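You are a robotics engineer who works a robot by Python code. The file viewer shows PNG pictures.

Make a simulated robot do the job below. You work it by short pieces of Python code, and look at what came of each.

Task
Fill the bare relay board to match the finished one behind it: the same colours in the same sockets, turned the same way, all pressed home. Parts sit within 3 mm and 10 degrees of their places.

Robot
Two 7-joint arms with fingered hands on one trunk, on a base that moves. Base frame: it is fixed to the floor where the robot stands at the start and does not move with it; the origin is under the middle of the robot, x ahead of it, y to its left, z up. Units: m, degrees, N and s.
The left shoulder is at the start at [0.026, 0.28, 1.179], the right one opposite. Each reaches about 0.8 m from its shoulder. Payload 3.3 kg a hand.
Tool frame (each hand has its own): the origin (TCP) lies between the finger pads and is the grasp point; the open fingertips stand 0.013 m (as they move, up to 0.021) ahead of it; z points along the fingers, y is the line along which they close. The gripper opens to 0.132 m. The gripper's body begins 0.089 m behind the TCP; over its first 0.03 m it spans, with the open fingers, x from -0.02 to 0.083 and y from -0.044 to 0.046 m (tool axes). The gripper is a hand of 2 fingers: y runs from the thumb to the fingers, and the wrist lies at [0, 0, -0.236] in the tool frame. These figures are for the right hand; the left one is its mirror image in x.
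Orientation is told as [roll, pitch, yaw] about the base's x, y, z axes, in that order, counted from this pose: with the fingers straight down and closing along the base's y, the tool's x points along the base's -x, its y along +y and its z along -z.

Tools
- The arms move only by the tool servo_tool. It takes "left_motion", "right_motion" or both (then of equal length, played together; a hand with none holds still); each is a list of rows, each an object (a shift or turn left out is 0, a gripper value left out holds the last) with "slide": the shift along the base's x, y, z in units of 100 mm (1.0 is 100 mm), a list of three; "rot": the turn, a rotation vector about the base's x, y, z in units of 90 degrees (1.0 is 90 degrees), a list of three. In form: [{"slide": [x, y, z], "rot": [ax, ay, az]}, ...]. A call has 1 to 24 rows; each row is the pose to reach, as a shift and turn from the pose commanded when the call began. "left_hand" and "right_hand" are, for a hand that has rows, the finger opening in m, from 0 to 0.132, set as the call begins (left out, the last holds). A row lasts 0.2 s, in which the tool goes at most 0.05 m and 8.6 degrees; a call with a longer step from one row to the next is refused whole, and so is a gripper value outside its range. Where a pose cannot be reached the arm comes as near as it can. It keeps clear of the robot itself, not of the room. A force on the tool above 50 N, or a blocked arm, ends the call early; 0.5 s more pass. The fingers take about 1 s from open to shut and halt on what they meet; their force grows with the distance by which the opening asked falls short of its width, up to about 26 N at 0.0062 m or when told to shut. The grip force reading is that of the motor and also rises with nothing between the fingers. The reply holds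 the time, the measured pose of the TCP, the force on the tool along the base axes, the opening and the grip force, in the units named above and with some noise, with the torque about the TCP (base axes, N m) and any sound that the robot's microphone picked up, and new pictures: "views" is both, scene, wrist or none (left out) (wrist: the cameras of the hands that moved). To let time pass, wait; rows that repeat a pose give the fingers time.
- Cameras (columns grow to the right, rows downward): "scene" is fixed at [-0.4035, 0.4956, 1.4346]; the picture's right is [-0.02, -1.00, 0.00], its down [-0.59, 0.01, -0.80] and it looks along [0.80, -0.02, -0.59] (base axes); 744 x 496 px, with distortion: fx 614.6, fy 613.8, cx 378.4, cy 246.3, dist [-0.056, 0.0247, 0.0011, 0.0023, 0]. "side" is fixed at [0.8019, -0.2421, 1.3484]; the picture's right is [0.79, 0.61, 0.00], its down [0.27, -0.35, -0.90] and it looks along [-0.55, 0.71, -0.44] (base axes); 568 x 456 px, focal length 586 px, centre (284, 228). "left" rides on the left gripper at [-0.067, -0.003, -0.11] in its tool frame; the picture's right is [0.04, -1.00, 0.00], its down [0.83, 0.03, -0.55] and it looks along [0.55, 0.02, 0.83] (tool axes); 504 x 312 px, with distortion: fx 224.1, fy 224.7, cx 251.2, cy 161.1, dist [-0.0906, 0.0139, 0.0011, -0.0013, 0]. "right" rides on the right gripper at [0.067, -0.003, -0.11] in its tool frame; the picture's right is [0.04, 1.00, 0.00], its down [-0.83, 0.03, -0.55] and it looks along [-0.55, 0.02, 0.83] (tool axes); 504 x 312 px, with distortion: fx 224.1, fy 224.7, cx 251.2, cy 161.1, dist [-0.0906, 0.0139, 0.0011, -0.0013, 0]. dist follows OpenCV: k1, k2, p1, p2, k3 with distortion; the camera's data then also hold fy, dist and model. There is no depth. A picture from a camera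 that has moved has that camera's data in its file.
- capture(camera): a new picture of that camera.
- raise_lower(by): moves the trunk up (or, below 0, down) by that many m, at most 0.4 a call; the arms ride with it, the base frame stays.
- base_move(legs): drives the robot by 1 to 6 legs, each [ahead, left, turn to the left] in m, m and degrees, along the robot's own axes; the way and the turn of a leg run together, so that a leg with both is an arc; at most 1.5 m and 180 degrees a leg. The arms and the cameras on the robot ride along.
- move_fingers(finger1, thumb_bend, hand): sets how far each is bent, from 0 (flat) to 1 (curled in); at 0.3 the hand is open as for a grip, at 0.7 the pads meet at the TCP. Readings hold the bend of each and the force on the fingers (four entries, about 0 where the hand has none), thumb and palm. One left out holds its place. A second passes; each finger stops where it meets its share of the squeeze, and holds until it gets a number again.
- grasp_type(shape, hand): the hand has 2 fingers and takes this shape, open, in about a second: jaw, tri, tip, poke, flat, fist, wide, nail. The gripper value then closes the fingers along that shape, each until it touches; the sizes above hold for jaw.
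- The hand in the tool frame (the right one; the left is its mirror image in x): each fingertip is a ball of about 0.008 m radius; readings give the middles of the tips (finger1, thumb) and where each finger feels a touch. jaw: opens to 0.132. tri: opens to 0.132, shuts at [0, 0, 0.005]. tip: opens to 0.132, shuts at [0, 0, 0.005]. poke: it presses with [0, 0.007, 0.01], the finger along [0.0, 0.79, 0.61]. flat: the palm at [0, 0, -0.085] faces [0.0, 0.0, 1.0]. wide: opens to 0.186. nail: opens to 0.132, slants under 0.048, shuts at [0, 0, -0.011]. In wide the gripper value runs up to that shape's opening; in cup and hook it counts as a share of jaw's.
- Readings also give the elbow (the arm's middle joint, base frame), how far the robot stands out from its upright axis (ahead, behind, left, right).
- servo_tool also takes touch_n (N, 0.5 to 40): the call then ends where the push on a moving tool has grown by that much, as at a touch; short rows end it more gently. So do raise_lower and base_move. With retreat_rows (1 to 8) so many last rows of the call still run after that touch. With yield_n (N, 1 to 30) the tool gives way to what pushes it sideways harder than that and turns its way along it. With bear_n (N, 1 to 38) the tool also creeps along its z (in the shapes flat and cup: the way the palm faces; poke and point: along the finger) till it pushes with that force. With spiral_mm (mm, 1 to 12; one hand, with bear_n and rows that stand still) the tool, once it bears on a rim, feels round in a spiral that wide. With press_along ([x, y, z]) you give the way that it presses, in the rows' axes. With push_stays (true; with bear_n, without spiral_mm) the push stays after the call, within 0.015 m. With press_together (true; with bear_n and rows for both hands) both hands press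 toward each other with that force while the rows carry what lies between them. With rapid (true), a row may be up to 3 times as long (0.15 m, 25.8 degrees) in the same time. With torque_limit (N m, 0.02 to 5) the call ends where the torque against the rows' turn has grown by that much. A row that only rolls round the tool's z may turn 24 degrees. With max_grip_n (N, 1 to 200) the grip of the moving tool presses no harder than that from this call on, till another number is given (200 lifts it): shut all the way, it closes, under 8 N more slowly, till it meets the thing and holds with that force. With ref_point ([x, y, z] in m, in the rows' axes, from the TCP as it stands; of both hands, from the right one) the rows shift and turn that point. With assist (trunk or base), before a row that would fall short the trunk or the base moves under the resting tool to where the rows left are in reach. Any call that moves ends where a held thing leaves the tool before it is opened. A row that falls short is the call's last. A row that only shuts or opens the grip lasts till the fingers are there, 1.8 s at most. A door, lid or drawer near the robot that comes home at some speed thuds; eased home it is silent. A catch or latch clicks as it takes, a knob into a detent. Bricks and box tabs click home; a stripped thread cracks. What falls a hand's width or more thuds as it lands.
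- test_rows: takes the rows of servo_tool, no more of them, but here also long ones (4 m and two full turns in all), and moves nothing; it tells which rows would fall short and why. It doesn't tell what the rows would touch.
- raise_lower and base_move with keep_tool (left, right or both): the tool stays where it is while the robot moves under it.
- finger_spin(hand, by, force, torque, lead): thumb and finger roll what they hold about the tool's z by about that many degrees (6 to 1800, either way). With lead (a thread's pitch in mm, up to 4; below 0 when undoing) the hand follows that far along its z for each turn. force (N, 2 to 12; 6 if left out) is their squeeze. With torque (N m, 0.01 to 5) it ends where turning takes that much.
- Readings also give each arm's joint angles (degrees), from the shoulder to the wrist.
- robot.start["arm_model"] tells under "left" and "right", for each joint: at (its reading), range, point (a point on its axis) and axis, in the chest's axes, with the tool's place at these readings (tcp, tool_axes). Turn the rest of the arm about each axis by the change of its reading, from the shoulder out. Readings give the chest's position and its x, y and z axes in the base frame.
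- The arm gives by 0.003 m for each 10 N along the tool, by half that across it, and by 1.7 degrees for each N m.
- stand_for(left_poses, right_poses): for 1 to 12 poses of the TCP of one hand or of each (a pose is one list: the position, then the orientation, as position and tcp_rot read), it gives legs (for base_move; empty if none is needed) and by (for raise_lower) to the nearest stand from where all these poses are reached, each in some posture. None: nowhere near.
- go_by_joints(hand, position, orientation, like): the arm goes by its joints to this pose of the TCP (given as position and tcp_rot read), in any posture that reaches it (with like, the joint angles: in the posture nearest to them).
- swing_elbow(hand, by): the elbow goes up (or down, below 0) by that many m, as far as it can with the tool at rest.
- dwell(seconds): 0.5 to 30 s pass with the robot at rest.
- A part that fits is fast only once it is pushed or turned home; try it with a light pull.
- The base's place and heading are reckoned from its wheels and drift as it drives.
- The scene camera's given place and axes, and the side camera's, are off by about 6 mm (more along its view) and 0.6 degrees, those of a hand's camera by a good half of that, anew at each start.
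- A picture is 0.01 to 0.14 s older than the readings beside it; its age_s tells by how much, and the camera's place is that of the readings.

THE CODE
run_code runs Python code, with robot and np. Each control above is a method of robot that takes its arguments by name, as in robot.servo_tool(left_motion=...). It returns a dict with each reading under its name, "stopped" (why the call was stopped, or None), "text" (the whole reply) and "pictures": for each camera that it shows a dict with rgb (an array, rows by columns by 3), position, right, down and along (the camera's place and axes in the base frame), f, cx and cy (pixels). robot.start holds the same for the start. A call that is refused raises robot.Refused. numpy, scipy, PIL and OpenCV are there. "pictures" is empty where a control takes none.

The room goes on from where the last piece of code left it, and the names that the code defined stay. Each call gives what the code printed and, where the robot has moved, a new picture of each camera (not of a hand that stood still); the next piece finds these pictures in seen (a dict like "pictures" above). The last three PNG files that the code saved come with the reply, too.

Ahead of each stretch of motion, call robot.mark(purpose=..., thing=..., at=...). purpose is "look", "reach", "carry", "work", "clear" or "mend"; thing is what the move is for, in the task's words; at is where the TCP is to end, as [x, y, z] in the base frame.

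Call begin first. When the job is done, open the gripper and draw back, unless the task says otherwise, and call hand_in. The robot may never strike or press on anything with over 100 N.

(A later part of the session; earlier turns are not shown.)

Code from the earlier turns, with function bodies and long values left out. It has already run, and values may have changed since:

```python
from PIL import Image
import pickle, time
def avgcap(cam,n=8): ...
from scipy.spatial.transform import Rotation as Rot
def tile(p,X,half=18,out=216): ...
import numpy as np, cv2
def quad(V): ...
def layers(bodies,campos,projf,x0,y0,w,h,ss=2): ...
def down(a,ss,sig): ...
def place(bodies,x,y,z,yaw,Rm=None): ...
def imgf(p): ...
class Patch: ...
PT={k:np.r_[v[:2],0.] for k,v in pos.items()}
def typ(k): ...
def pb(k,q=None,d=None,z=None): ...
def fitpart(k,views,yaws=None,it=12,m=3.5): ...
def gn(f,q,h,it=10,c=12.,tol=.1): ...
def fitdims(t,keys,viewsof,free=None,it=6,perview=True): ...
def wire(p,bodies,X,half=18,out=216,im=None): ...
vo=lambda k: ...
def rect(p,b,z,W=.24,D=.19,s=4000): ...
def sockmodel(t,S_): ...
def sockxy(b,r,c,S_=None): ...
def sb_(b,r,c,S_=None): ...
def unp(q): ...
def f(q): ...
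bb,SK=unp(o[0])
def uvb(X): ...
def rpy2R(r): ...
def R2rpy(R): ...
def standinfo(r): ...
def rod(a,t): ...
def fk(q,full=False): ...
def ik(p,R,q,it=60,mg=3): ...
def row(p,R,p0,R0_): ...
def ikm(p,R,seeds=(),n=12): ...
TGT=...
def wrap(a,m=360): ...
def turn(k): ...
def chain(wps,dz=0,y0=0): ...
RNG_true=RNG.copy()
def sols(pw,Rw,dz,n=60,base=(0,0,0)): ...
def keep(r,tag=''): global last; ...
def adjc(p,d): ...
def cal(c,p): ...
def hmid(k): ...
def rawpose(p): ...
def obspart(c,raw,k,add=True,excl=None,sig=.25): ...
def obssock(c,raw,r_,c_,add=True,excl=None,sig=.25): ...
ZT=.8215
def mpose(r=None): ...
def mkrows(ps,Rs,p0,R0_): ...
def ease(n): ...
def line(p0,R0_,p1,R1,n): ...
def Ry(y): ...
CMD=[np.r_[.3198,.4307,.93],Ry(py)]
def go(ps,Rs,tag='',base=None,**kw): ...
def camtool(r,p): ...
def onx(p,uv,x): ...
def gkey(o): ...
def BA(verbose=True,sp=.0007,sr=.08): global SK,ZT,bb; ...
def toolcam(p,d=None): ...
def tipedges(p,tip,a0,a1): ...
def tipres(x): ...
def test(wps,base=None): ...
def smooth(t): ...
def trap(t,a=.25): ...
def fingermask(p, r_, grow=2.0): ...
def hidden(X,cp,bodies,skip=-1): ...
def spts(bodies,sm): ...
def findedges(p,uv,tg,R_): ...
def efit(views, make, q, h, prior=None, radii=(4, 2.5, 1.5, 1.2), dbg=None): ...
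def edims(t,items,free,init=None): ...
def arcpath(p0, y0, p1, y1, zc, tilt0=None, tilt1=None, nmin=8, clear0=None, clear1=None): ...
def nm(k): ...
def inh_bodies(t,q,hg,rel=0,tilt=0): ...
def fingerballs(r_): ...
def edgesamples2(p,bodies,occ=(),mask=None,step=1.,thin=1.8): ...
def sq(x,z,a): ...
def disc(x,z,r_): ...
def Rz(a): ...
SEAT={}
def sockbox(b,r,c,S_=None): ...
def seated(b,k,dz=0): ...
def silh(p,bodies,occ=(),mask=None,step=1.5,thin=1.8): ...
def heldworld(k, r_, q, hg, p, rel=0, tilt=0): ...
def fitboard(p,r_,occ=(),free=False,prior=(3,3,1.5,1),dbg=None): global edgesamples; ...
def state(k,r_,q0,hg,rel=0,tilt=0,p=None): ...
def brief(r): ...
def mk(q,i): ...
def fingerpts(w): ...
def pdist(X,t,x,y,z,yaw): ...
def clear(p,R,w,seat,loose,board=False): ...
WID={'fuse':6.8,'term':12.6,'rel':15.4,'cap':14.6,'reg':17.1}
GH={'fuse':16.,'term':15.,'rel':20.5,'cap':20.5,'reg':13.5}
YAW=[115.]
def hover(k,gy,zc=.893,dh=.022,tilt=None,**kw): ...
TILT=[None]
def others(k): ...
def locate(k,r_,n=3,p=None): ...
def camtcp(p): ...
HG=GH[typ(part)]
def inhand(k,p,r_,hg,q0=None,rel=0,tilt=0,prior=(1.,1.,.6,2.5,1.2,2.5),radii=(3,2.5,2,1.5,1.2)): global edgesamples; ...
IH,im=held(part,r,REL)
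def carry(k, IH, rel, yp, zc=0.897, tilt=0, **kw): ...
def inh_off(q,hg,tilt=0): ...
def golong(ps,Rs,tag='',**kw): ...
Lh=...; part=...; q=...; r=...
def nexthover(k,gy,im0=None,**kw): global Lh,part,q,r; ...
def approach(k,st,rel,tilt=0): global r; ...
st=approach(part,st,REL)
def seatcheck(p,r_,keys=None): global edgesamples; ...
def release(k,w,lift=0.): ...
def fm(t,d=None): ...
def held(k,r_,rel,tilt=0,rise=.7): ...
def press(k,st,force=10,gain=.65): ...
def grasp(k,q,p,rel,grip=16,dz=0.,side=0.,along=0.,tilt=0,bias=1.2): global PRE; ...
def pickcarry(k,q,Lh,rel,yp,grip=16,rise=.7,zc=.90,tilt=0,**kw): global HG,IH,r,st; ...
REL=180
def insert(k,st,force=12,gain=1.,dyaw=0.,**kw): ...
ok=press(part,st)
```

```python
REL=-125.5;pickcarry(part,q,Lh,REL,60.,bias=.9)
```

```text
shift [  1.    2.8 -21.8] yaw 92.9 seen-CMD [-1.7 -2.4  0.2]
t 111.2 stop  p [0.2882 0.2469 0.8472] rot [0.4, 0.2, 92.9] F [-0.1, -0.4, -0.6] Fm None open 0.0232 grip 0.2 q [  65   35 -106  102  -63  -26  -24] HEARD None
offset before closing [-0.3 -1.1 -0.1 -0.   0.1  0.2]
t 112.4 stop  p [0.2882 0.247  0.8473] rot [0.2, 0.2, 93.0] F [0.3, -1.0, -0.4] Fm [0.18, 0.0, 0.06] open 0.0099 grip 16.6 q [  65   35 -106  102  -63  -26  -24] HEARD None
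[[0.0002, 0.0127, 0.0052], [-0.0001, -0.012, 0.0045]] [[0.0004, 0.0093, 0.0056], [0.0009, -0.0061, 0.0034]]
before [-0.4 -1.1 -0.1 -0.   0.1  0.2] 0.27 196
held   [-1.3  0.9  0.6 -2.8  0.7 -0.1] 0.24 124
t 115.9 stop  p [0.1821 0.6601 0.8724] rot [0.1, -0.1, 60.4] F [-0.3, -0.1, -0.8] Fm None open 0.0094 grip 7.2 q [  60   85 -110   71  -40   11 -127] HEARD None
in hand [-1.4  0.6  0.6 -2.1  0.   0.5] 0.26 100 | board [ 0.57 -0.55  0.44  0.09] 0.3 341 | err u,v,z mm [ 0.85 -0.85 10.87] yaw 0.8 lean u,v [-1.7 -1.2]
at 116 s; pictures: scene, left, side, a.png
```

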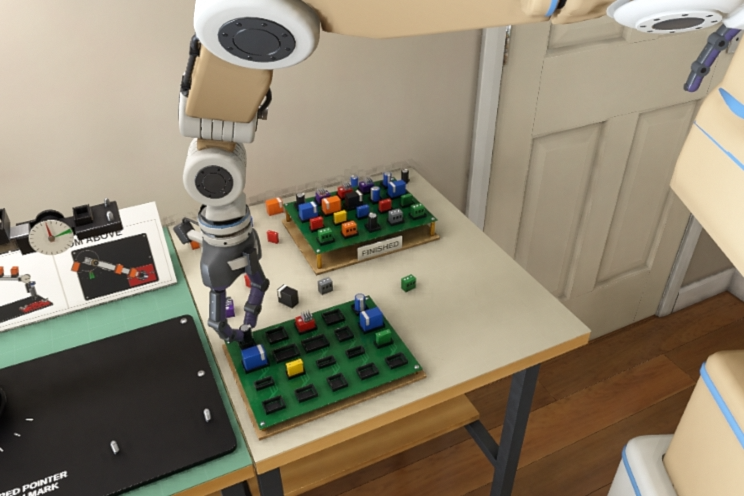

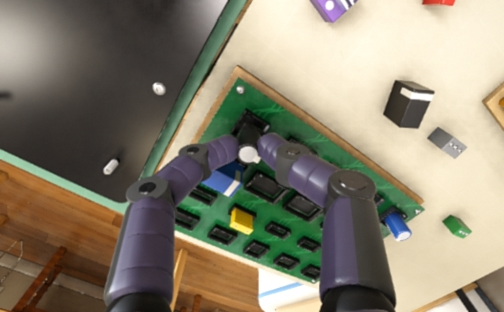

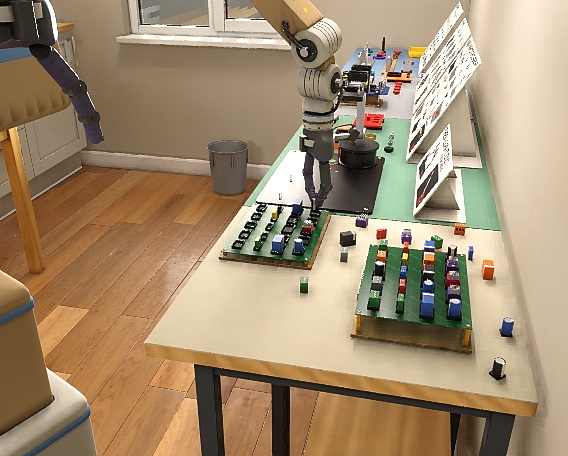

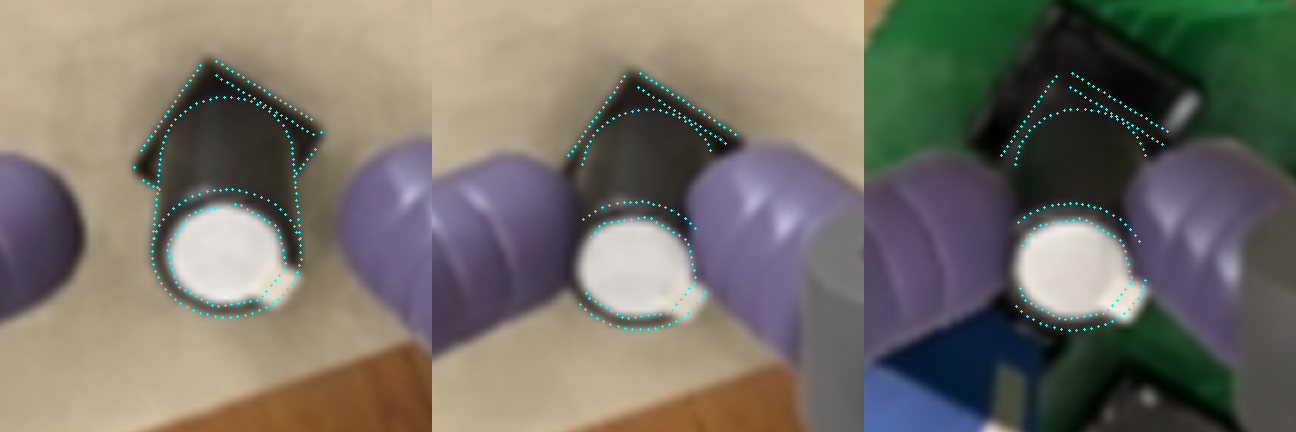

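```python
ok=press(part,st,force=8)
if ok:
    im0=release(part,.023)
    nexthover('term_g2',122.,im0,zc=.90)
```

```text
t 117.5 stop stopped in row 6 (left hand): the force on the tool changed  p [0.1822 0.6622 0.867 ] rot [0.1, -0.1, 60.0] F [0.3, 0.8, 1.9] Fm None open 0.0099 grip 12.5 q [  58   84 -110   70  -39   12 -127] HEARD None
sank 7.1 of 10.9
at 118 s; pictures: scene, left, side
```

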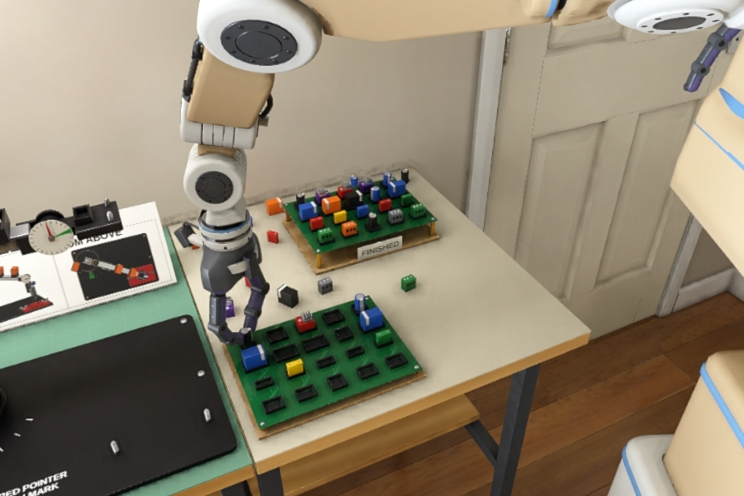

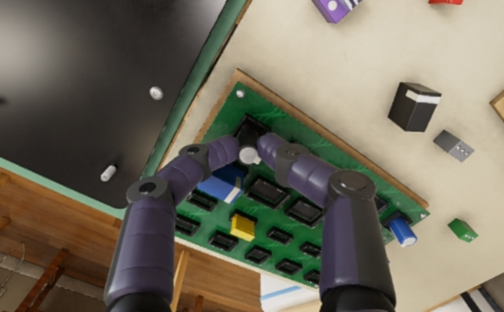

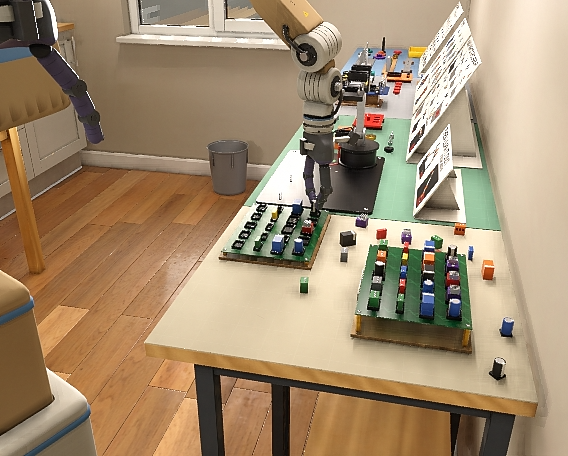

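```python
pp=avgcap('left',8)
st2=state(part,last,IH,HG,rel=REL,p=pp)
def bright(p,X,half=36,out=720,g=.45,lo=0,hi=130):
    t=tile(dict(p,rgb=imgf(p)),X,half,out);return (np.clip((t-lo)/(hi-lo),0,1)**g*255).astype(np.uint8)
pw=cal('left',pp);X=np.r_[sockxy(st2['b'],3,0),.85]
a=bright(pw,X,30,720,.7,5,90);b=wire(pw,sockbox(st2['b'],3,0)+heldworld(part,last,st2['q'],HG,pp,REL)[0][:1],X,30,720,a.copy())
Image.fromarray(np.hstack([a,b])).save('a.png');Image.fromarray(st2['im']).save('b.png')
print(last['left_wrist_torque'],last['left_touch'])
```

```text
in hand [-2.1  0.6  0.8 -0.2  0.7  0.2] 0.32 93 | board [ 0.1  -0.3   2.    0.04] 0.31 326 | err u,v,z mm [ 0.29 -1.78  4.  ] yaw 0.0 lean u,v [-0.5  0.6]
[-0.02, 0.01, -0.02] [[0.0016, 0.0087, 0.0054], [0.0012, -0.0063, 0.0039]]
at 118 s; pictures: a.png, b.png
```

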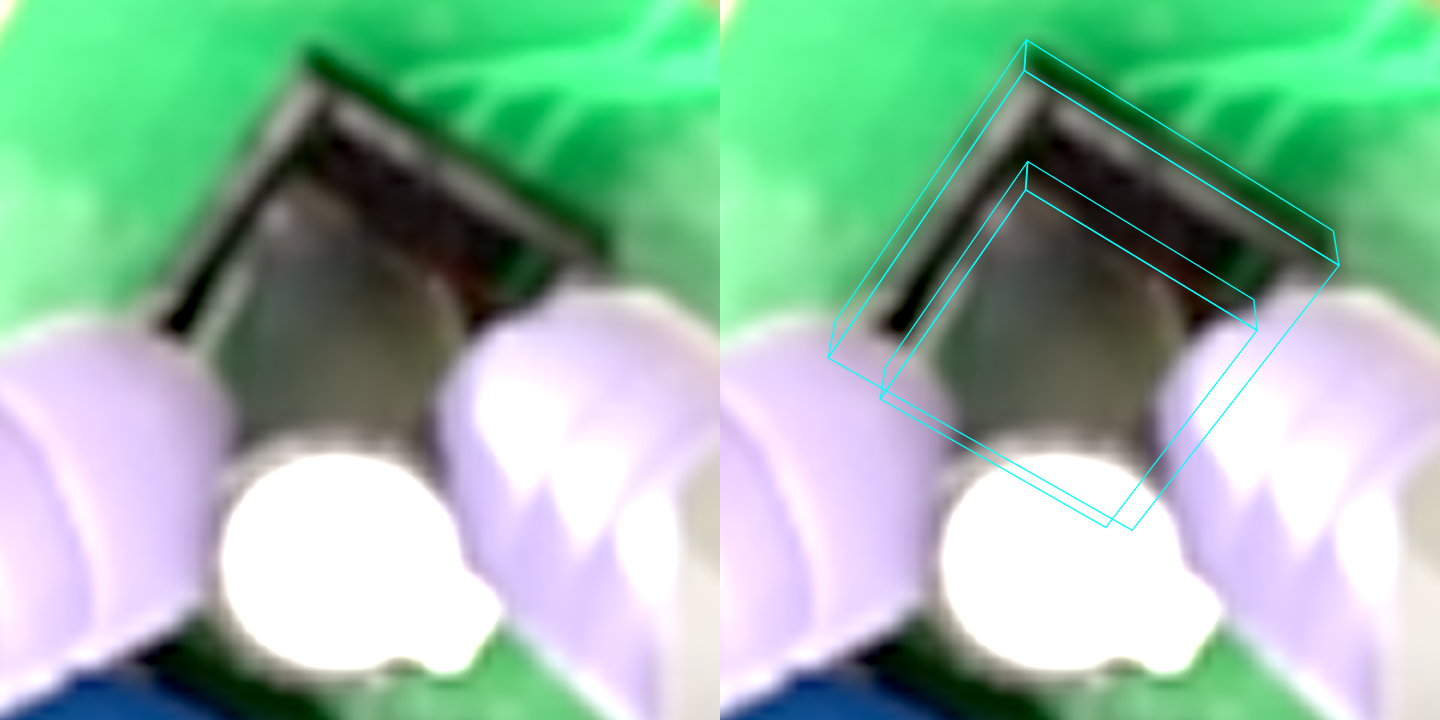

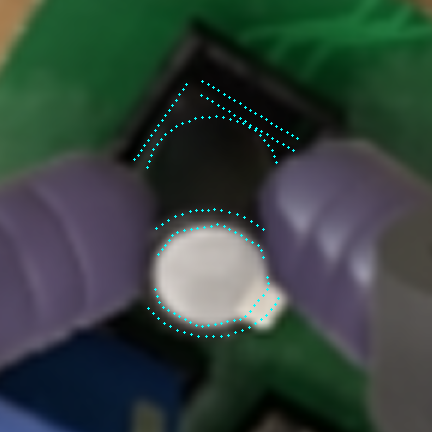

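```python
th=bb[3];U=np.array([np.sin(th),-np.cos(th),0]);Vv=np.array([np.cos(th),np.sin(th),0])
robot.mark(purpose='mend',thing=nm(part),at=list(CMD[0]+Vv*.0022-[0,0,.004]))
p0=CMD[0].copy();d=Vv*.0022-U*.0002
r=go([p0+[0,0,.0025],p0+d+[0,0,.0035]],[CMD[1]]*2,'shift',views='wrist')
pp=avgcap('left',6);st=state(part,r,st2['q'],HG,rel=REL,p=pp)
pw=cal('left',pp);a=bright(pw,X,30,600,.7,5,100);b=wire(pw,sockbox(st['b'],3,0)+heldworld(part,last,st['q'],HG,pp,REL)[0][:1],X,30,600,a.copy())
Image.fromarray(np.hstack([a,b])).save('a.png')
```

```text
t 118.4 stop  p [0.1828 0.6618 0.8688] rot [0.1, -0.1, 60.0] F [-0.3, 0.4, 0.2] Fm None open 0.0097 grip 7.0 q [  59   84 -110   70  -40   12 -127] HEARD None
in hand [-1.9  0.6  0.8  0.4  1.4  1.2] 0.27 102 | board [ 0.26  1.36  1.29 -0.03] 0.31 330 | err u,v,z mm [ 0.39 -0.96  6.82] yaw 1.1 lean u,v [-0.3  1.5]
at 118 s; pictures: scene, side, a.png
```

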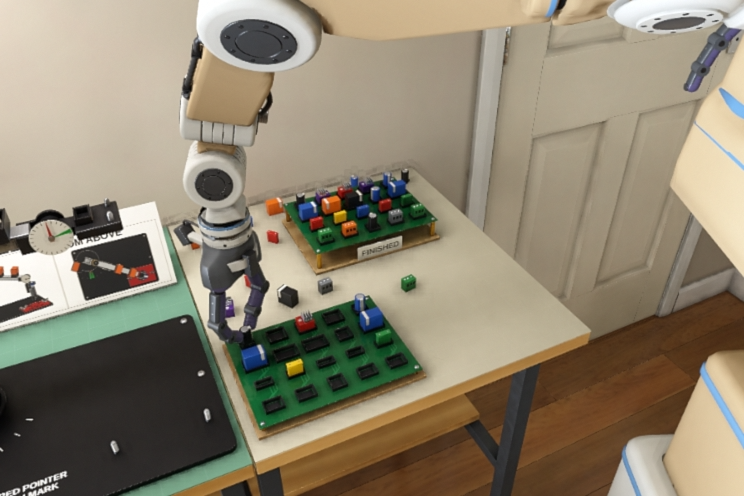

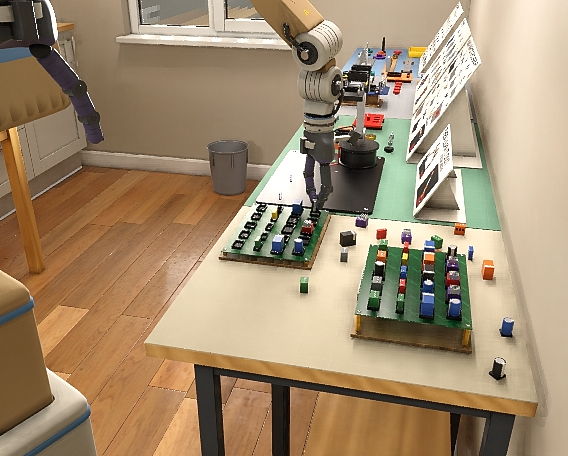

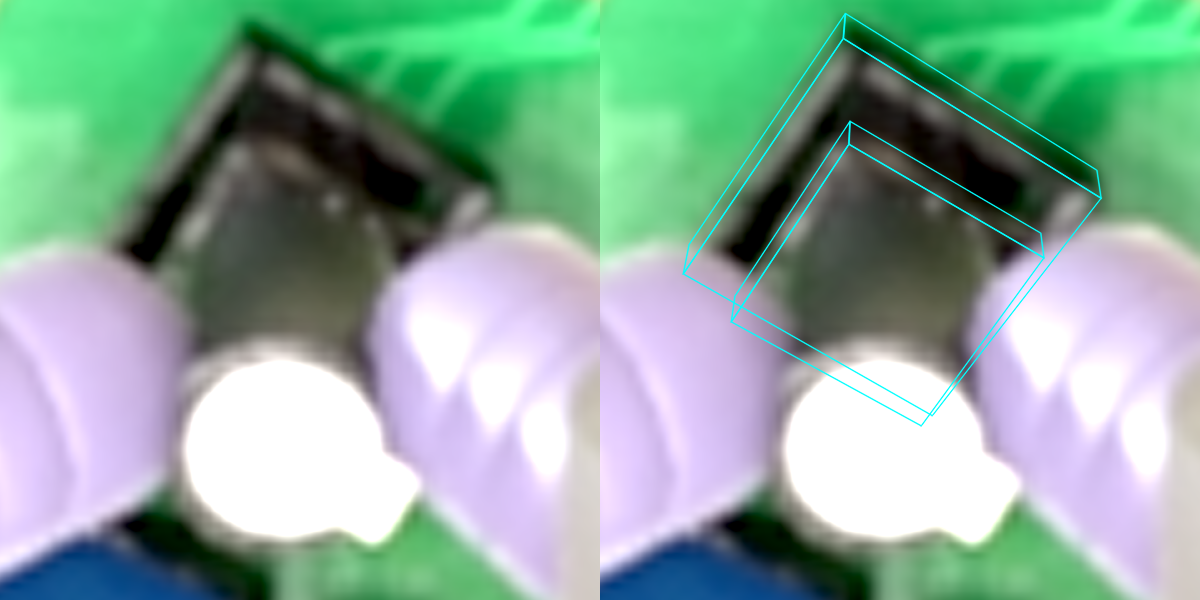

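```python
st['err']=st['err']-Vv*.0002
ok=press(part,st,force=8,gain=1.)
if ok:
    im0=release(part,.023)
    nexthover('term_g2',122.,im0,zc=.90)
```

```text
t 120.2 stop stopped in row 7 (left hand): the force on the tool changed  p [0.1838 0.662  0.8616] rot [0.2, 0.0, 58.9] F [0.2, 0.3, 3.0] Fm None open 0.0098 grip 14.3 q [  57   82 -110   68  -38   13 -128] HEARD snap
sank 8.9 of 6.8
t 121.3 stop  p [0.1841 0.6622 0.8605] rot [0.2, 0.0, 58.9] F [0.3, -0.2, 0.0] Fm None open 0.0239 grip 0.0 q [  57   82 -110   68  -38   13 -128] HEARD None
seats: fuse_y dz 0.1+-0.1 rms 0.32; cap_b1 dz -0.9+-0.1 rms 0.39; rel_b1 dz -0.0+-0.1 rms 0.31; cap_k1 dz 0.1+-0.1 rms 0.33
t 124.6 stop  p [0.3183 0.4326 0.864 ] rot [0.3, -0.1, 121.8] F [-0.8, 0.4, -0.3] Fm None open 0.0239 grip 0.0 q [ 62  60 -97  89 -59 -13 -31] HEARD None
term_g2 seen at [  0.3188   0.433  -55.8351] shift [0.1 0.8 2.2] rms 0.27 n 90 sd [0.07 0.07 0.53]
at 125 s; pictures: scene, left, side, a.png
```

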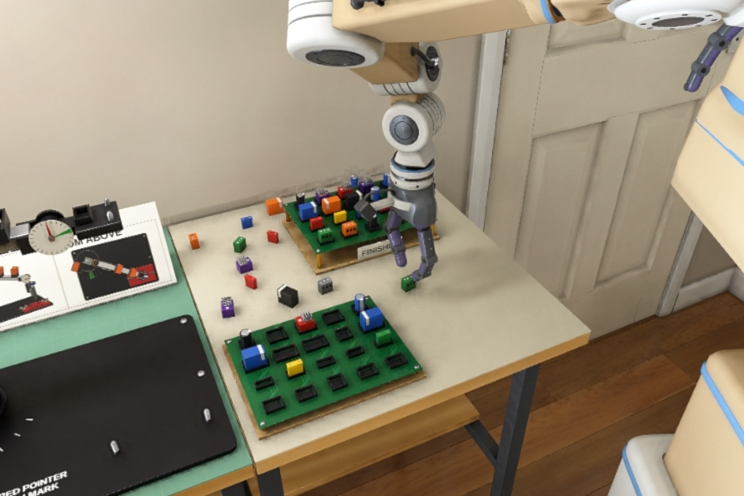

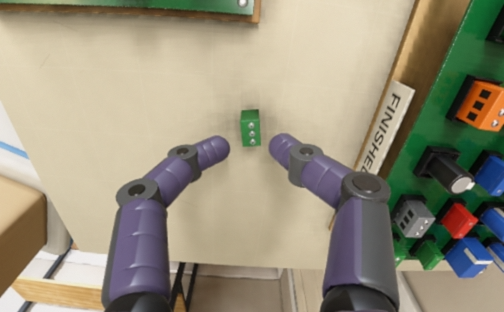

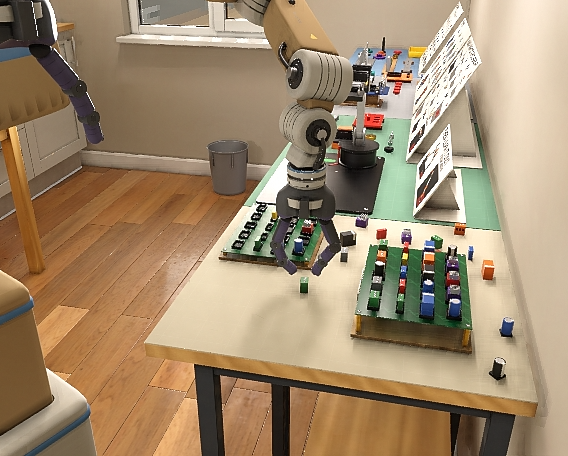

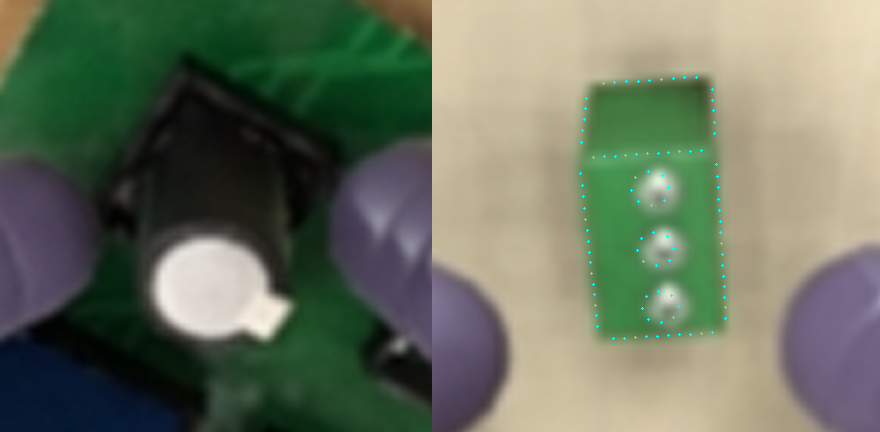

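```python
_fm3=fm
def fm(t,d=None):
    B=_fm3(t,d)
    if t=='term': B=B[:1]+[(V+[0,1.,0],F) for V,F in B[1:]]
    return B
q,im,Lh=locate(part,r,p=Lh)
REL=180;pickcarry(part,q,Lh,REL,114.6,bias=.9)
```

```text
term_g2 seen at [  0.3188   0.4329 -55.9215] shift [0.1 0.7 2.1] rms 0.22 n 92 sd [0.06 0.07 0.5 ]
shift [ -0.4   1.6 -21.4] yaw 124.1 seen-CMD [-0.  -0.2 -0.4]
t 125.5 stop  p [0.3176 0.4328 0.8457] rot [0.1, 0.1, 124.3] F [-0.6, 0.6, 0.7] Fm None open 0.0239 grip 0.1 q [ 60  58 -97  86 -56 -13 -31] HEARD None
offset before closing [ 0.5  0.4 -0.1 -0.   0.1 -0.8]
t 126.8 stop  p [0.3191 0.435  0.8438] rot [0.1, 0.1, 124.3] F [-0.4, 1.1, 0.0] Fm [0.03, -0.12, -0.07] open 0.0114 grip 15.9 q [ 60  58 -97  85 -55 -13 -31] HEARD None
[[0.0005, 0.0126, 0.0035], [0.0003, -0.0127, 0.0037]] [[-0.0003, 0.0071, 0.0036], [-0.0002, -0.0063, 0.0037]]
before [ 0.5  0.4 -0.1 -0.   0.  -0.7] 0.27 165
held   [-0.1  0.   0.7  0.3  0.6 -0.5] 0.26 129
t 129.3 stop  p [0.1488 0.4594 0.8663] rot [0.2, 0.1, 115.2] F [0.3, 0.3, 0.0] Fm None open 0.0113 grip 15.6 q [  47   85 -102  118  -39  -26  -44] HEARD None
in hand [ 0.3  0.1  1.   0.1  0.8 -0.9] 0.26 133 | board [-0.85  0.49  0.83  0.06] 0.33 421 | err u,v,z mm [-0.39  0.85 10.41] yaw -0.6 lean u,v [-0.8  0.3]
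at 129 s; pictures: scene, left, side, a.png
```

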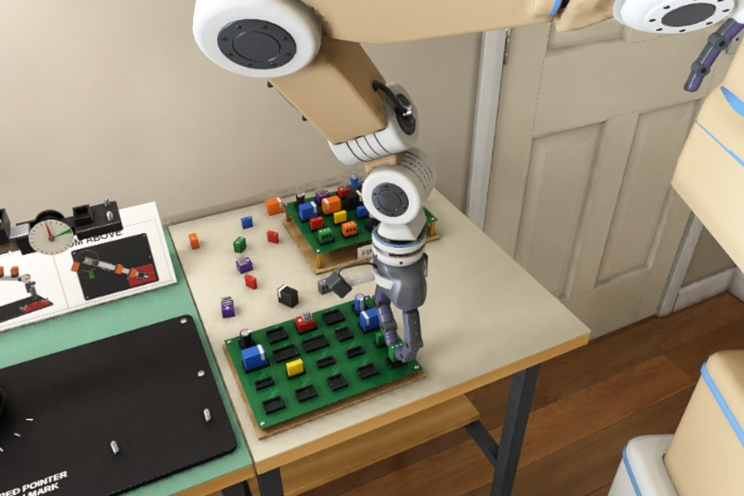

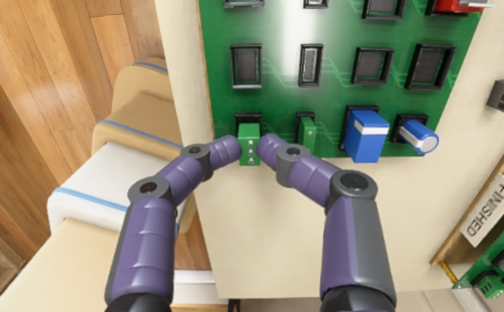

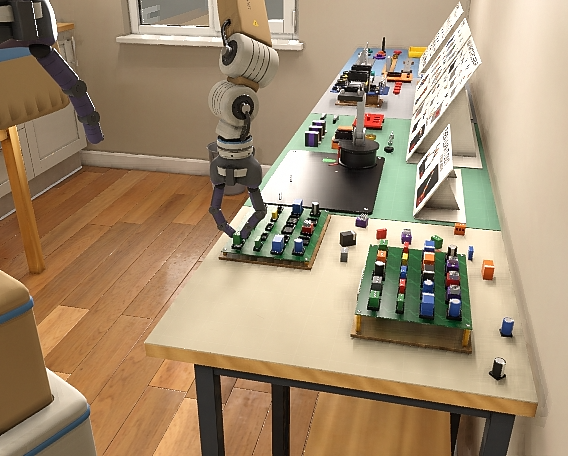

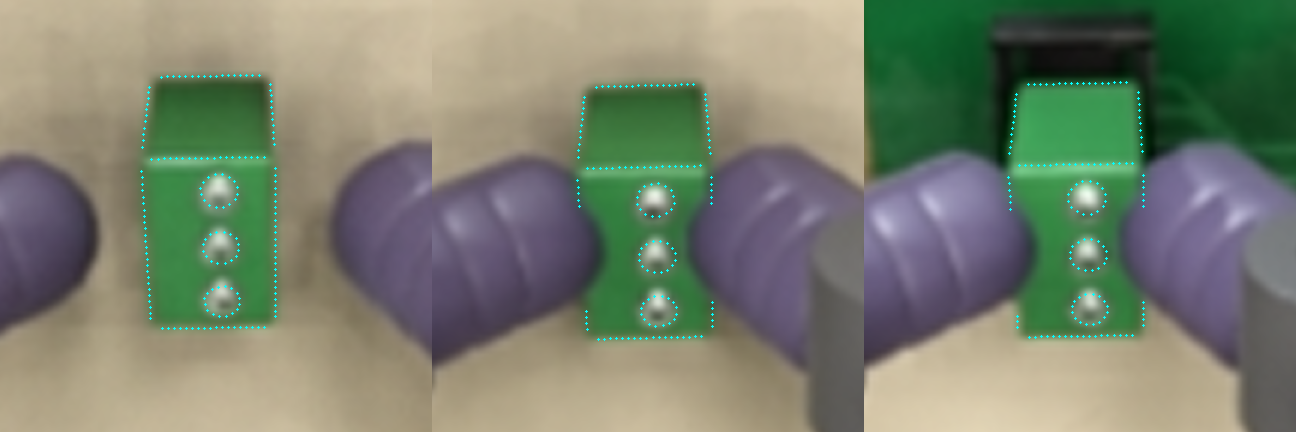

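```python
ok=press(part,st,gain=.8)
if ok:
    im0=release(part,.020);Image.fromarray(im0).save('a.png')
```

```text
t 130.9 stop stopped in row 6 (left hand): the force on the tool changed  p [0.1485 0.4598 0.8628] rot [0.2, 0.1, 115.6] F [1.1, 0.8, 4.1] Fm None open 0.0114 grip 16.0 q [  46   84 -102  117  -38  -26  -44] HEARD None
sank 5.7 of 10.4
at 131 s; pictures: scene, left, side
```

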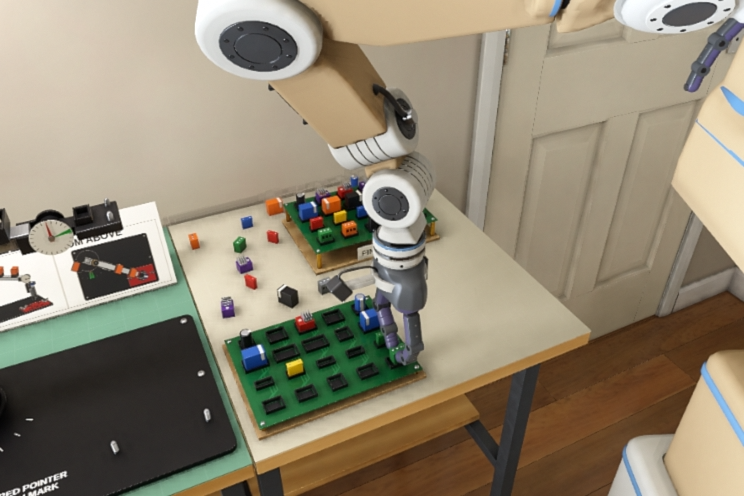

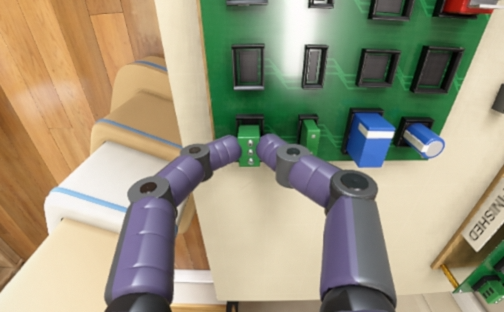

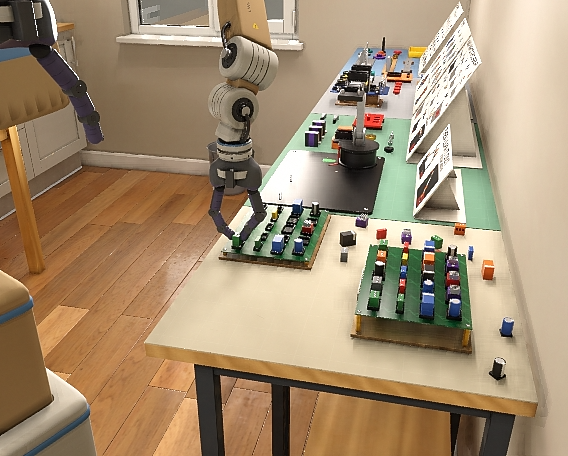

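```python
# fast 5-dof reach model: wrist point and tool axis, scanning the arm's free motion
def chest(dz): 
    a=np.interp(dz,[0,.18],[.0331,.0056]);return np.array([np.interp(dz,[0,.18],[.0093,.006]),.0037,1.1783+dz*.988]),Rot.from_euler('y',a).as_matrix()
def b2w(u,v): return bb[:2]+U[:2]*u+Vv[:2]*v
def tochest(pw,Rw,stand,dz):
    cu,cv_,h=stand;c=b2w(cu,cv_);Rb=Rz(np.degrees(bb[3])-h);cp,ca=chest(dz)
    return ca.T@(Rb.T@(np.array(pw)-[c[0],c[1],0])-cp),ca.T@Rb.T@Rw
MID=RNG_true.mean(1);HALF=(RNG_true[:,1]-RNG_true[:,0])/2
def ikc(p,R,q,it=25):
    # follow the pose while keeping off the joint ends (joint 7 free)
    q=np.array(q,float)
    for _ in range(it):
        pp,RR,ps,ax=fk(q,True);e=np.r_[p-pp,.2*Rot.from_matrix(R@RR.T).as_rotvec()]
        J=np.r_[np.cross(ax,pp-ps).T,.2*ax.T];Ji=J.T@np.linalg.inv(J@J.T+1e-4*np.eye(6))
        g=np.exp(-(q-RNG_true[:,0])/12)-np.exp(-(RNG_true[:,1]-q)/12);g[6]=0;g[3]=0
        n=np.linalg.svd(J)[2][-1];d=np.degrees(Ji@e)+n*np.clip(n@g*60,-6,6);d*=min(1,20/max(np.abs(d).max(),1e-9));q=q+d
        if np.abs(d).max()<.3: break
    pp,RR,ps,ax=fk(q,True)
    m=np.minimum(q-RNG_true[:,0],RNG_true[:,1]-q)[:6].min()
    return q,np.linalg.norm(p-pp),m,ps[3]
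def Rt(y,tilt): return Rot.from_rotvec(Rz(y)@[0,np.radians(tilt),0]).as_matrix()@Ry(y)
# tilt>0: wrist leans toward the camera's side
picks={'rel_or':(294.6,0),'fuse_bl':(114.6,-12),'term_or':(204,18),'cap_b2':(204,12),'cap_k2':(204,10),'term_g1':(335,0)}
places={'s02':(0,2),'s23':(2,3),'s00':(0,0),'s13':(1,3)}
def evalstand(stand,dzp,dzs,seed):
    out={}
    for k_,(y,tl) in picks.items():
        q_,e,m,el=ikc(*tochest([*PT[k_][:2],ZT+.023],Rt(y,tl),stand,dzp),seed[0]);out[k_]=(m if e<.002 else -e*1e3,q_)
    for k_,rc in places.items():
        for z in(.86,.90):
            q_,e,m,el=ikc(*tochest([*sockxy(bb,*rc),z],Ry(114.6),stand,dzs),seed[1]);out[k_+str(z)[2:]]=(m if e<.002 else -e*1e3,q_)
    return out
seedB=([40,85,-95,40,-30,30,0],[20,110,-95,105,-20,-10,0])
t0=time.time()
for stand in[(.37,-.35,54.5),(.33,-.34,50),(.30,-.33,50),(.30,-.35,60),(.26,-.33,55),(.36,-.33,45),(.22,-.35,70)]:
    for dz in(0,.08,.15):
        o=evalstand(stand,dz,dz,seedB);print(stand,dz,{k_:int(v[0]) for k_,v in o.items()})
print(time.time()-t0)
```

```text
(0.37, -0.35, 54.5) 0 {'rel_or': 2, 'fuse_bl': 5, 'term_or': 33, 'cap_b2': 14, 'cap_k2': 15, 'term_g1': 38, 's0286': 0, 's029': 0, 's2386': 2, 's239': 0, 's0086': -1, 's009': -2, 's1386': -2, 's139': -5}
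(0.37, -0.35, 54.5) 0.08 {'rel_or': 1, 'fuse_bl': 21, 'term_or': 37, 'cap_b2': 27, 'cap_k2': 24, 'term_g1': 49, 's0286': 13, 's029': -1, 's2386': 11, 's239': 5, 's0086': -2, 's009': -2, 's1386': 7, 's139': 1}
(0.37, -0.35, 54.5) 0.15 {'rel_or': -17, 'fuse_bl': 4, 'term_or': 9, 'cap_b2': 36, 'cap_k2': 31, 'term_g1': 40, 's0286': 25, 's029': 18, 's2386': 22, 's239': 15, 's0086': 23, 's009': 16, 's1386': 19, 's139': 12}
(0.33, -0.34, 50) 0 {'rel_or': 10, 'fuse_bl': 4, 'term_or': 35, 'cap_b2': 17, 'cap_k2': 17, 'term_g1': 35, 's0286': -9, 's029': -12, 's2386': -6, 's239': -10, 's0086': 1, 's009': 2, 's1386': -12, 's139': -16}
(0.33, -0.34, 50) 0.08 {'rel_or': 14, 'fuse_bl': 19, 'term_or': 48, 'cap_b2': 26, 'cap_k2': 23, 'term_g1': 34, 's0286': 2, 's029': -4, 's2386': 3, 's239': -2, 's0086': 19, 's009': -3, 's1386': -1, 's139': -7}
(0.33, -0.34, 50) 0.15 {'rel_or': 4, 'fuse_bl': 11, 'term_or': 48, 'cap_b2': 32, 'cap_k2': 14, 'term_g1': 41, 's0286': 14, 's029': 7, 's2386': 14, 's239': 7, 's0086': 29, 's009': 23, 's1386': 11, 's139': 3}
(0.3, -0.33, 50) 0 {'rel_or': 8, 'fuse_bl': 3, 'term_or': 33, 'cap_b2': 17, 'cap_k2': 17, 'term_g1': 34, 's0286': -13, 's029': -17, 's2386': -12, 's239': -17, 's0086': 1, 's009': 0, 's1386': -17, 's139': -23}
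(0.3, -0.33, 50) 0.08 {'rel_or': 22, 'fuse_bl': 17, 'term_or': 45, 'cap_b2': 25, 'cap_k2': 23, 'term_g1': 33, 's0286': -3, 's029': -8, 's2386': -1, 's239': -7, 's0086': 12, 's009': 0, 's1386': -5, 's139': -11}
(0.3, -0.33, 50) 0.15 {'rel_or': 11, 'fuse_bl': 26, 'term_or': 55, 'cap_b2': 31, 'cap_k2': 14, 'term_g1': 42, 's0286': 10, 's029': 2, 's2386': 11, 's239': 3, 's0086': 23, 's009': 16, 's1386': 7, 's139': 0}
(0.3, -0.35, 60) 0 {'rel_or': 4, 'fuse_bl': 29, 'term_or': 30, 'cap_b2': 12, 'cap_k2': 14, 'term_g1': 31, 's0286': -5, 's029': -8, 's2386': -7, 's239': -11, 's0086': -8, 's009': -5, 's1386': -12, 's139': -16}
(0.3, -0.35, 60) 0.08 {'rel_or': 26, 'fuse_bl': 23, 'term_or': 39, 'cap_b2': 26, 'cap_k2': 24, 'term_g1': 43, 's0286': -8, 's029': -5, 's2386': 2, 's239': -3, 's0086': -7, 's009': -8, 's1386': -1, 's139': -8}
(0.3, -0.35, 60) 0.15 {'rel_or': 12, 'fuse_bl': 31, 'term_or': 46, 'cap_b2': 35, 'cap_k2': 30, 'term_g1': 50, 's0286': 16, 's029': 8, 's2386': 14, 's239': 7, 's0086': 21, 's009': 13, 's1386': 12, 's139': 4}
(0.26, -0.33, 55) 0 {'rel_or': 5, 'fuse_bl': -1, 'term_or': 28, 'cap_b2': 15, 'cap_k2': 16, 'term_g1': 34, 's0286': -17, 's029': -21, 's2386': -16, 's239': -22, 's0086': -3, 's009': -4, 's1386': -21, 's139': -26}
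(0.26, -0.33, 55) 0.08 {'rel_or': 21, 'fuse_bl': 16, 'term_or': 41, 'cap_b2': 25, 'cap_k2': 23, 'term_g1': 40, 's0286': -5, 's029': -12, 's2386': -4, 's239': -11, 's0086': -7, 's009': -4, 's1386': -8, 's139': -15}
(0.26, -0.33, 55) 0.15 {'rel_or': 24, 'fuse_bl': 29, 'term_or': 52, 'cap_b2': 31, 'cap_k2': 14, 'term_g1': 52, 's0286': 7, 's029': -1, 's2386': 8, 's239': 0, 's0086': 20, 's009': 12, 's1386': 5, 's139': -2}
(0.36, -0.33, 45) 0 {'rel_or': 6, 'fuse_bl': 6, 'term_or': 40, 'cap_b2': 17, 'cap_k2': 17, 'term_g1': 30, 's0286': -6, 's029': -9, 's2386': -4, 's239': -7, 's0086': 13, 's009': 8, 's1386': -9, 's139': -14}
(0.36, -0.33, 45) 0.08 {'rel_or': 8, 'fuse_bl': 19, 'term_or': 51, 'cap_b2': 26, 'cap_k2': 23, 'term_g1': 24, 's0286': 4, 's029': -1, 's2386': 4, 's239': 0, 's0086': 21, 's009': 16, 's1386': 0, 's139': -4}
(0.36, -0.33, 45) 0.15 {'rel_or': -5, 'fuse_bl': 7, 'term_or': 42, 'cap_b2': 27, 'cap_k2': 14, 'term_g1': 34, 's0286': 16, 's029': 9, 's2386': 16, 's239': 9, 's0086': 31, 's009': 25, 's1386': 13, 's139': 5}
(0.22, -0.35, 70) 0 {'rel_or': 38, 'fuse_bl': 35, 'term_or': 23, 'cap_b2': 9, 'cap_k2': 12, 'term_g1': 23, 's0286': -14, 's029': -15, 's2386': -15, 's239': -19, 's0086': -15, 's009': -15, 's1386': -17, 's139': -21}
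(0.22, -0.35, 70) 0.08 {'rel_or': 40, 'fuse_bl': 38, 'term_or': 36, 'cap_b2': 26, 'cap_k2': 23, 'term_g1': 31, 's0286': -17, 's029': -16, 's2386': -3, 's239': -10, 's0086': -19, 's009': -18, 's1386': -6, 's139': -12}
(0.22, -0.35, 70) 0.15 {'rel_or': 39, 'fuse_bl': 47, 'term_or': 44, 'cap_b2': 37, 'cap_k2': 30, 'term_g1': 42, 's0286': 11, 's029': 2, 's2386': 10, 's239': 2, 's0086': 14, 's009': -18, 's1386': 7, 's139': -1}
4.158262014389038
at 131 s; pictures: none, as the robot has not moved
```

```python
def look(k,rel,q0,tilt=0,n=5,hi=200):
    pp=avgcap('left',n);s_=state(k,last,q0,HG,rel=rel,tilt=tilt,p=pp);pw=cal('left',pp);X=np.r_[sockxy(s_['b'],*TGT[k][:2]),.85]
    a=bright(pw,X,32,576,.6,3,hi);b=wire(pw,sockbox(s_['b'],*TGT[k][:2])+heldworld(k,last,s_['q'],HG,pp,rel,tilt)[0][:1],X,32,576,a.copy())
    Image.fromarray(np.hstack([a,b])).save('a.png');return s_
st2=look(part,REL,st['q']);print(last['left_wrist_torque'],last['left_touch'])
```

```text
in hand [-0.6  0.3  1.  -0.1  1.7 -1.1] 0.19 133 | board [ 0.04 -0.09 -0.49 -0.01] 0.29 417 | err u,v,z mm [ 2.02 -1.06  7.57] yaw -0.1 lean u,v [-1.8  0.2]
[-0.01, 0.0, -0.01] [[-0.0007, 0.0074, 0.0043], [-0.0005, -0.0061, 0.0041]]
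at 131 s; pictures: a.png
```

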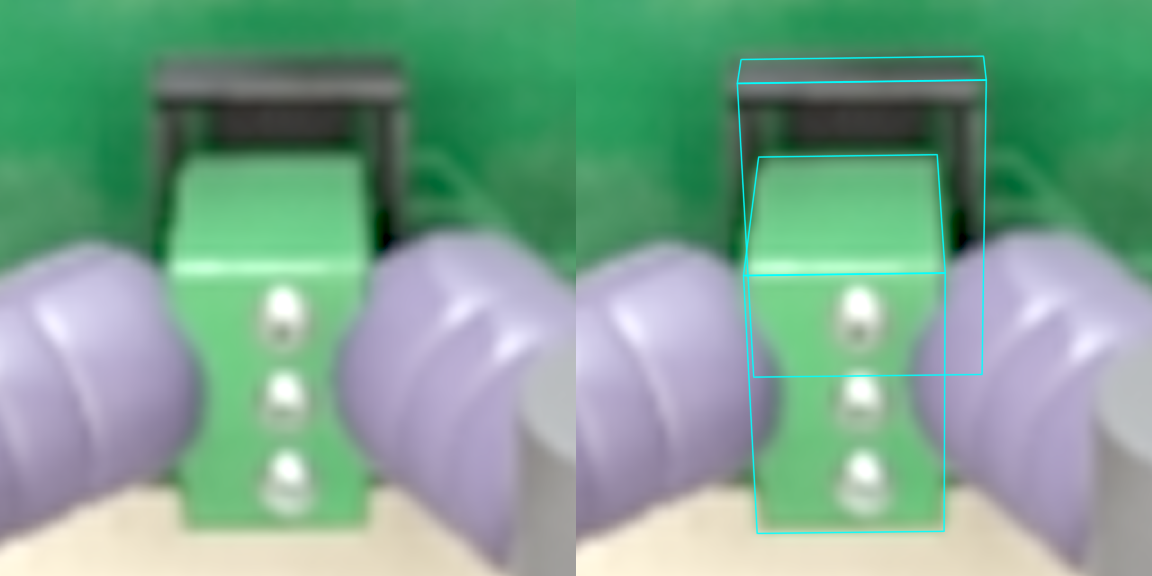

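```python
def recentre(k,s_,rel,tilt=0,lift=.003):
    robot.mark(purpose='mend',thing=nm(k),at=list(CMD[0]-s_['err']))
    p0=CMD[0].copy();d=np.r_[-s_['err'][:2],lift]
    go([p0+[0,0,lift*.8],p0+d,p0+d,p0+d],[CMD[1]]*4,'shift',views='wrist')
    return look(k,rel,s_['q'],tilt)
st=recentre(part,st2,REL,lift=.002)
```

```text
t 131.7 stop  p [0.1483 0.4603 0.8641] rot [0.2, 0.1, 115.6] F [-0.4, 0.6, -0.1] Fm [-0.23, 0.18, 0.16] open 0.0113 grip 16.2 q [  46   85 -102  117  -39  -25  -44] HEARD None
in hand [-0.3  0.3  0.8 -0.4 -0.5 -0.7] 0.23 130 | board [-0.48 -0.19 -0.77  0.08] 0.31 447 | err u,v,z mm [-0.29  0.3   8.67] yaw 0.1 lean u,v [ 0.4 -0.1]
at 132 s; pictures: scene, side, a.png
```

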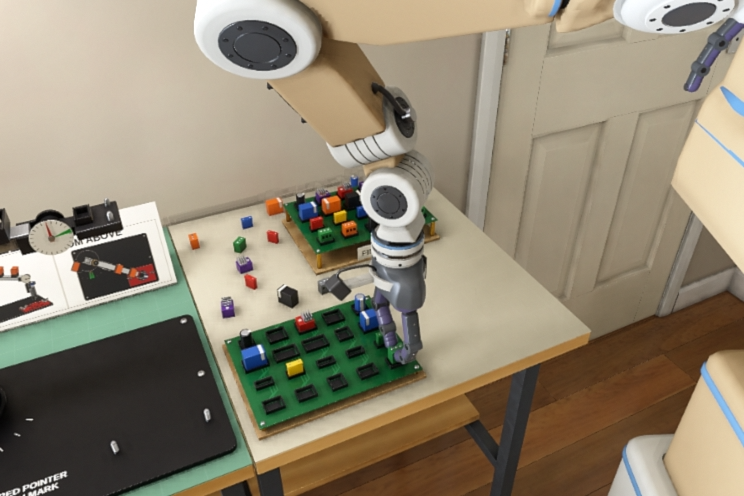

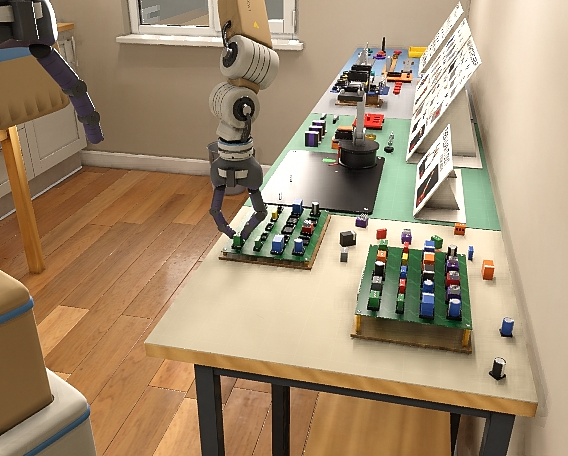

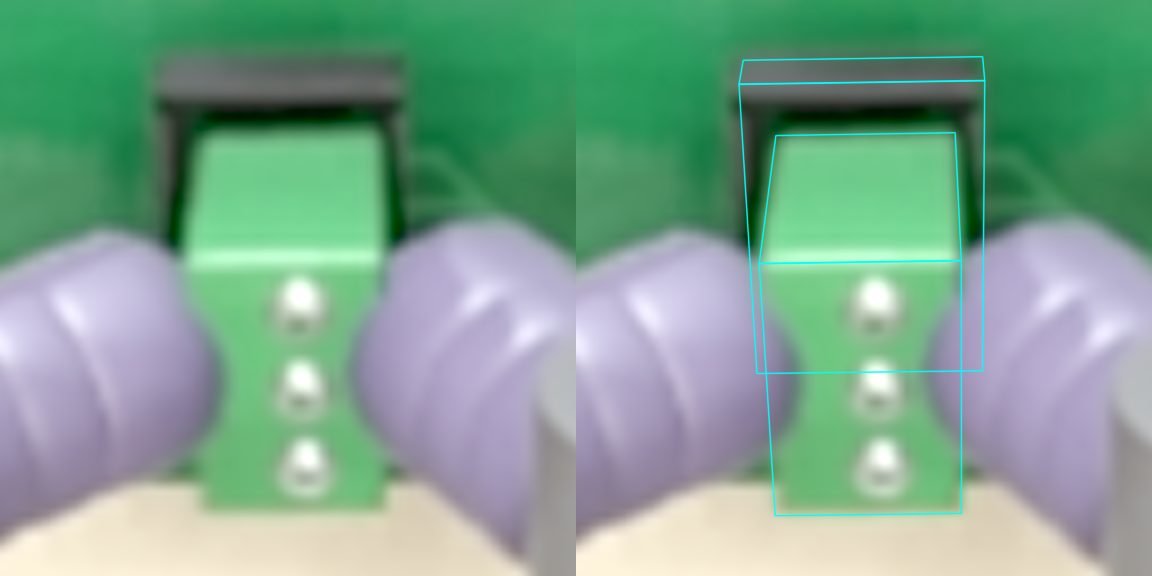

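```python
_arc=arcpath
def arcpath(*a,**k):
    ps,Rs=_arc(*a,**k);return ps+[ps[-1]]*2,Rs+[Rs[-1]]*2
ok=press(part,st,gain=.7)
if ok:
    im0=release(part,.020)
    nexthover('term_gy',117.,im0,zc=.90)
```

```text
t 133.3 stop stopped in row 6 (left hand): the force on the tool changed  p [0.1482 0.461  0.8584] rot [0.2, 0.1, 115.5] F [-1.0, 0.6, 1.4] Fm None open 0.0114 grip 16.1 q [  46   84 -102  116  -37  -25  -45] HEARD snap
sank 6.4 of 8.7
t 134.7 stop  p [0.148  0.4594 0.8577] rot [0.2, 0.1, 115.6] F [0.9, -0.6, -0.4] Fm None open 0.0191 grip 0.0 q [  46   84 -102  116  -37  -26  -45] HEARD None
seats: fuse_g dz 1.7+-0.2 rms 0.30; rel_b2 dz 0.3+-0.1 rms 0.41; cap_b1 dz -0.0+-0.1 rms 0.35; term_g2 dz 0.5+-0.1 rms 0.54
t 137.2 stop  p [0.3142 0.5599 0.8628] rot [-0.1, 0.2, 117.0] F [1.0, -0.2, 0.0] Fm [0.15, -0.36, 0.3] open 0.0198 grip 0.1 q [ 57  66 -90  66 -57   0 -62] HEARD None
term_gy seen at [  0.3149   0.5604 -58.8902] shift [0.  0.6 5.4] rms 0.3 n 87 sd [0.07 0.09 0.54]
at 137 s; pictures: scene, left, side, a.png
```

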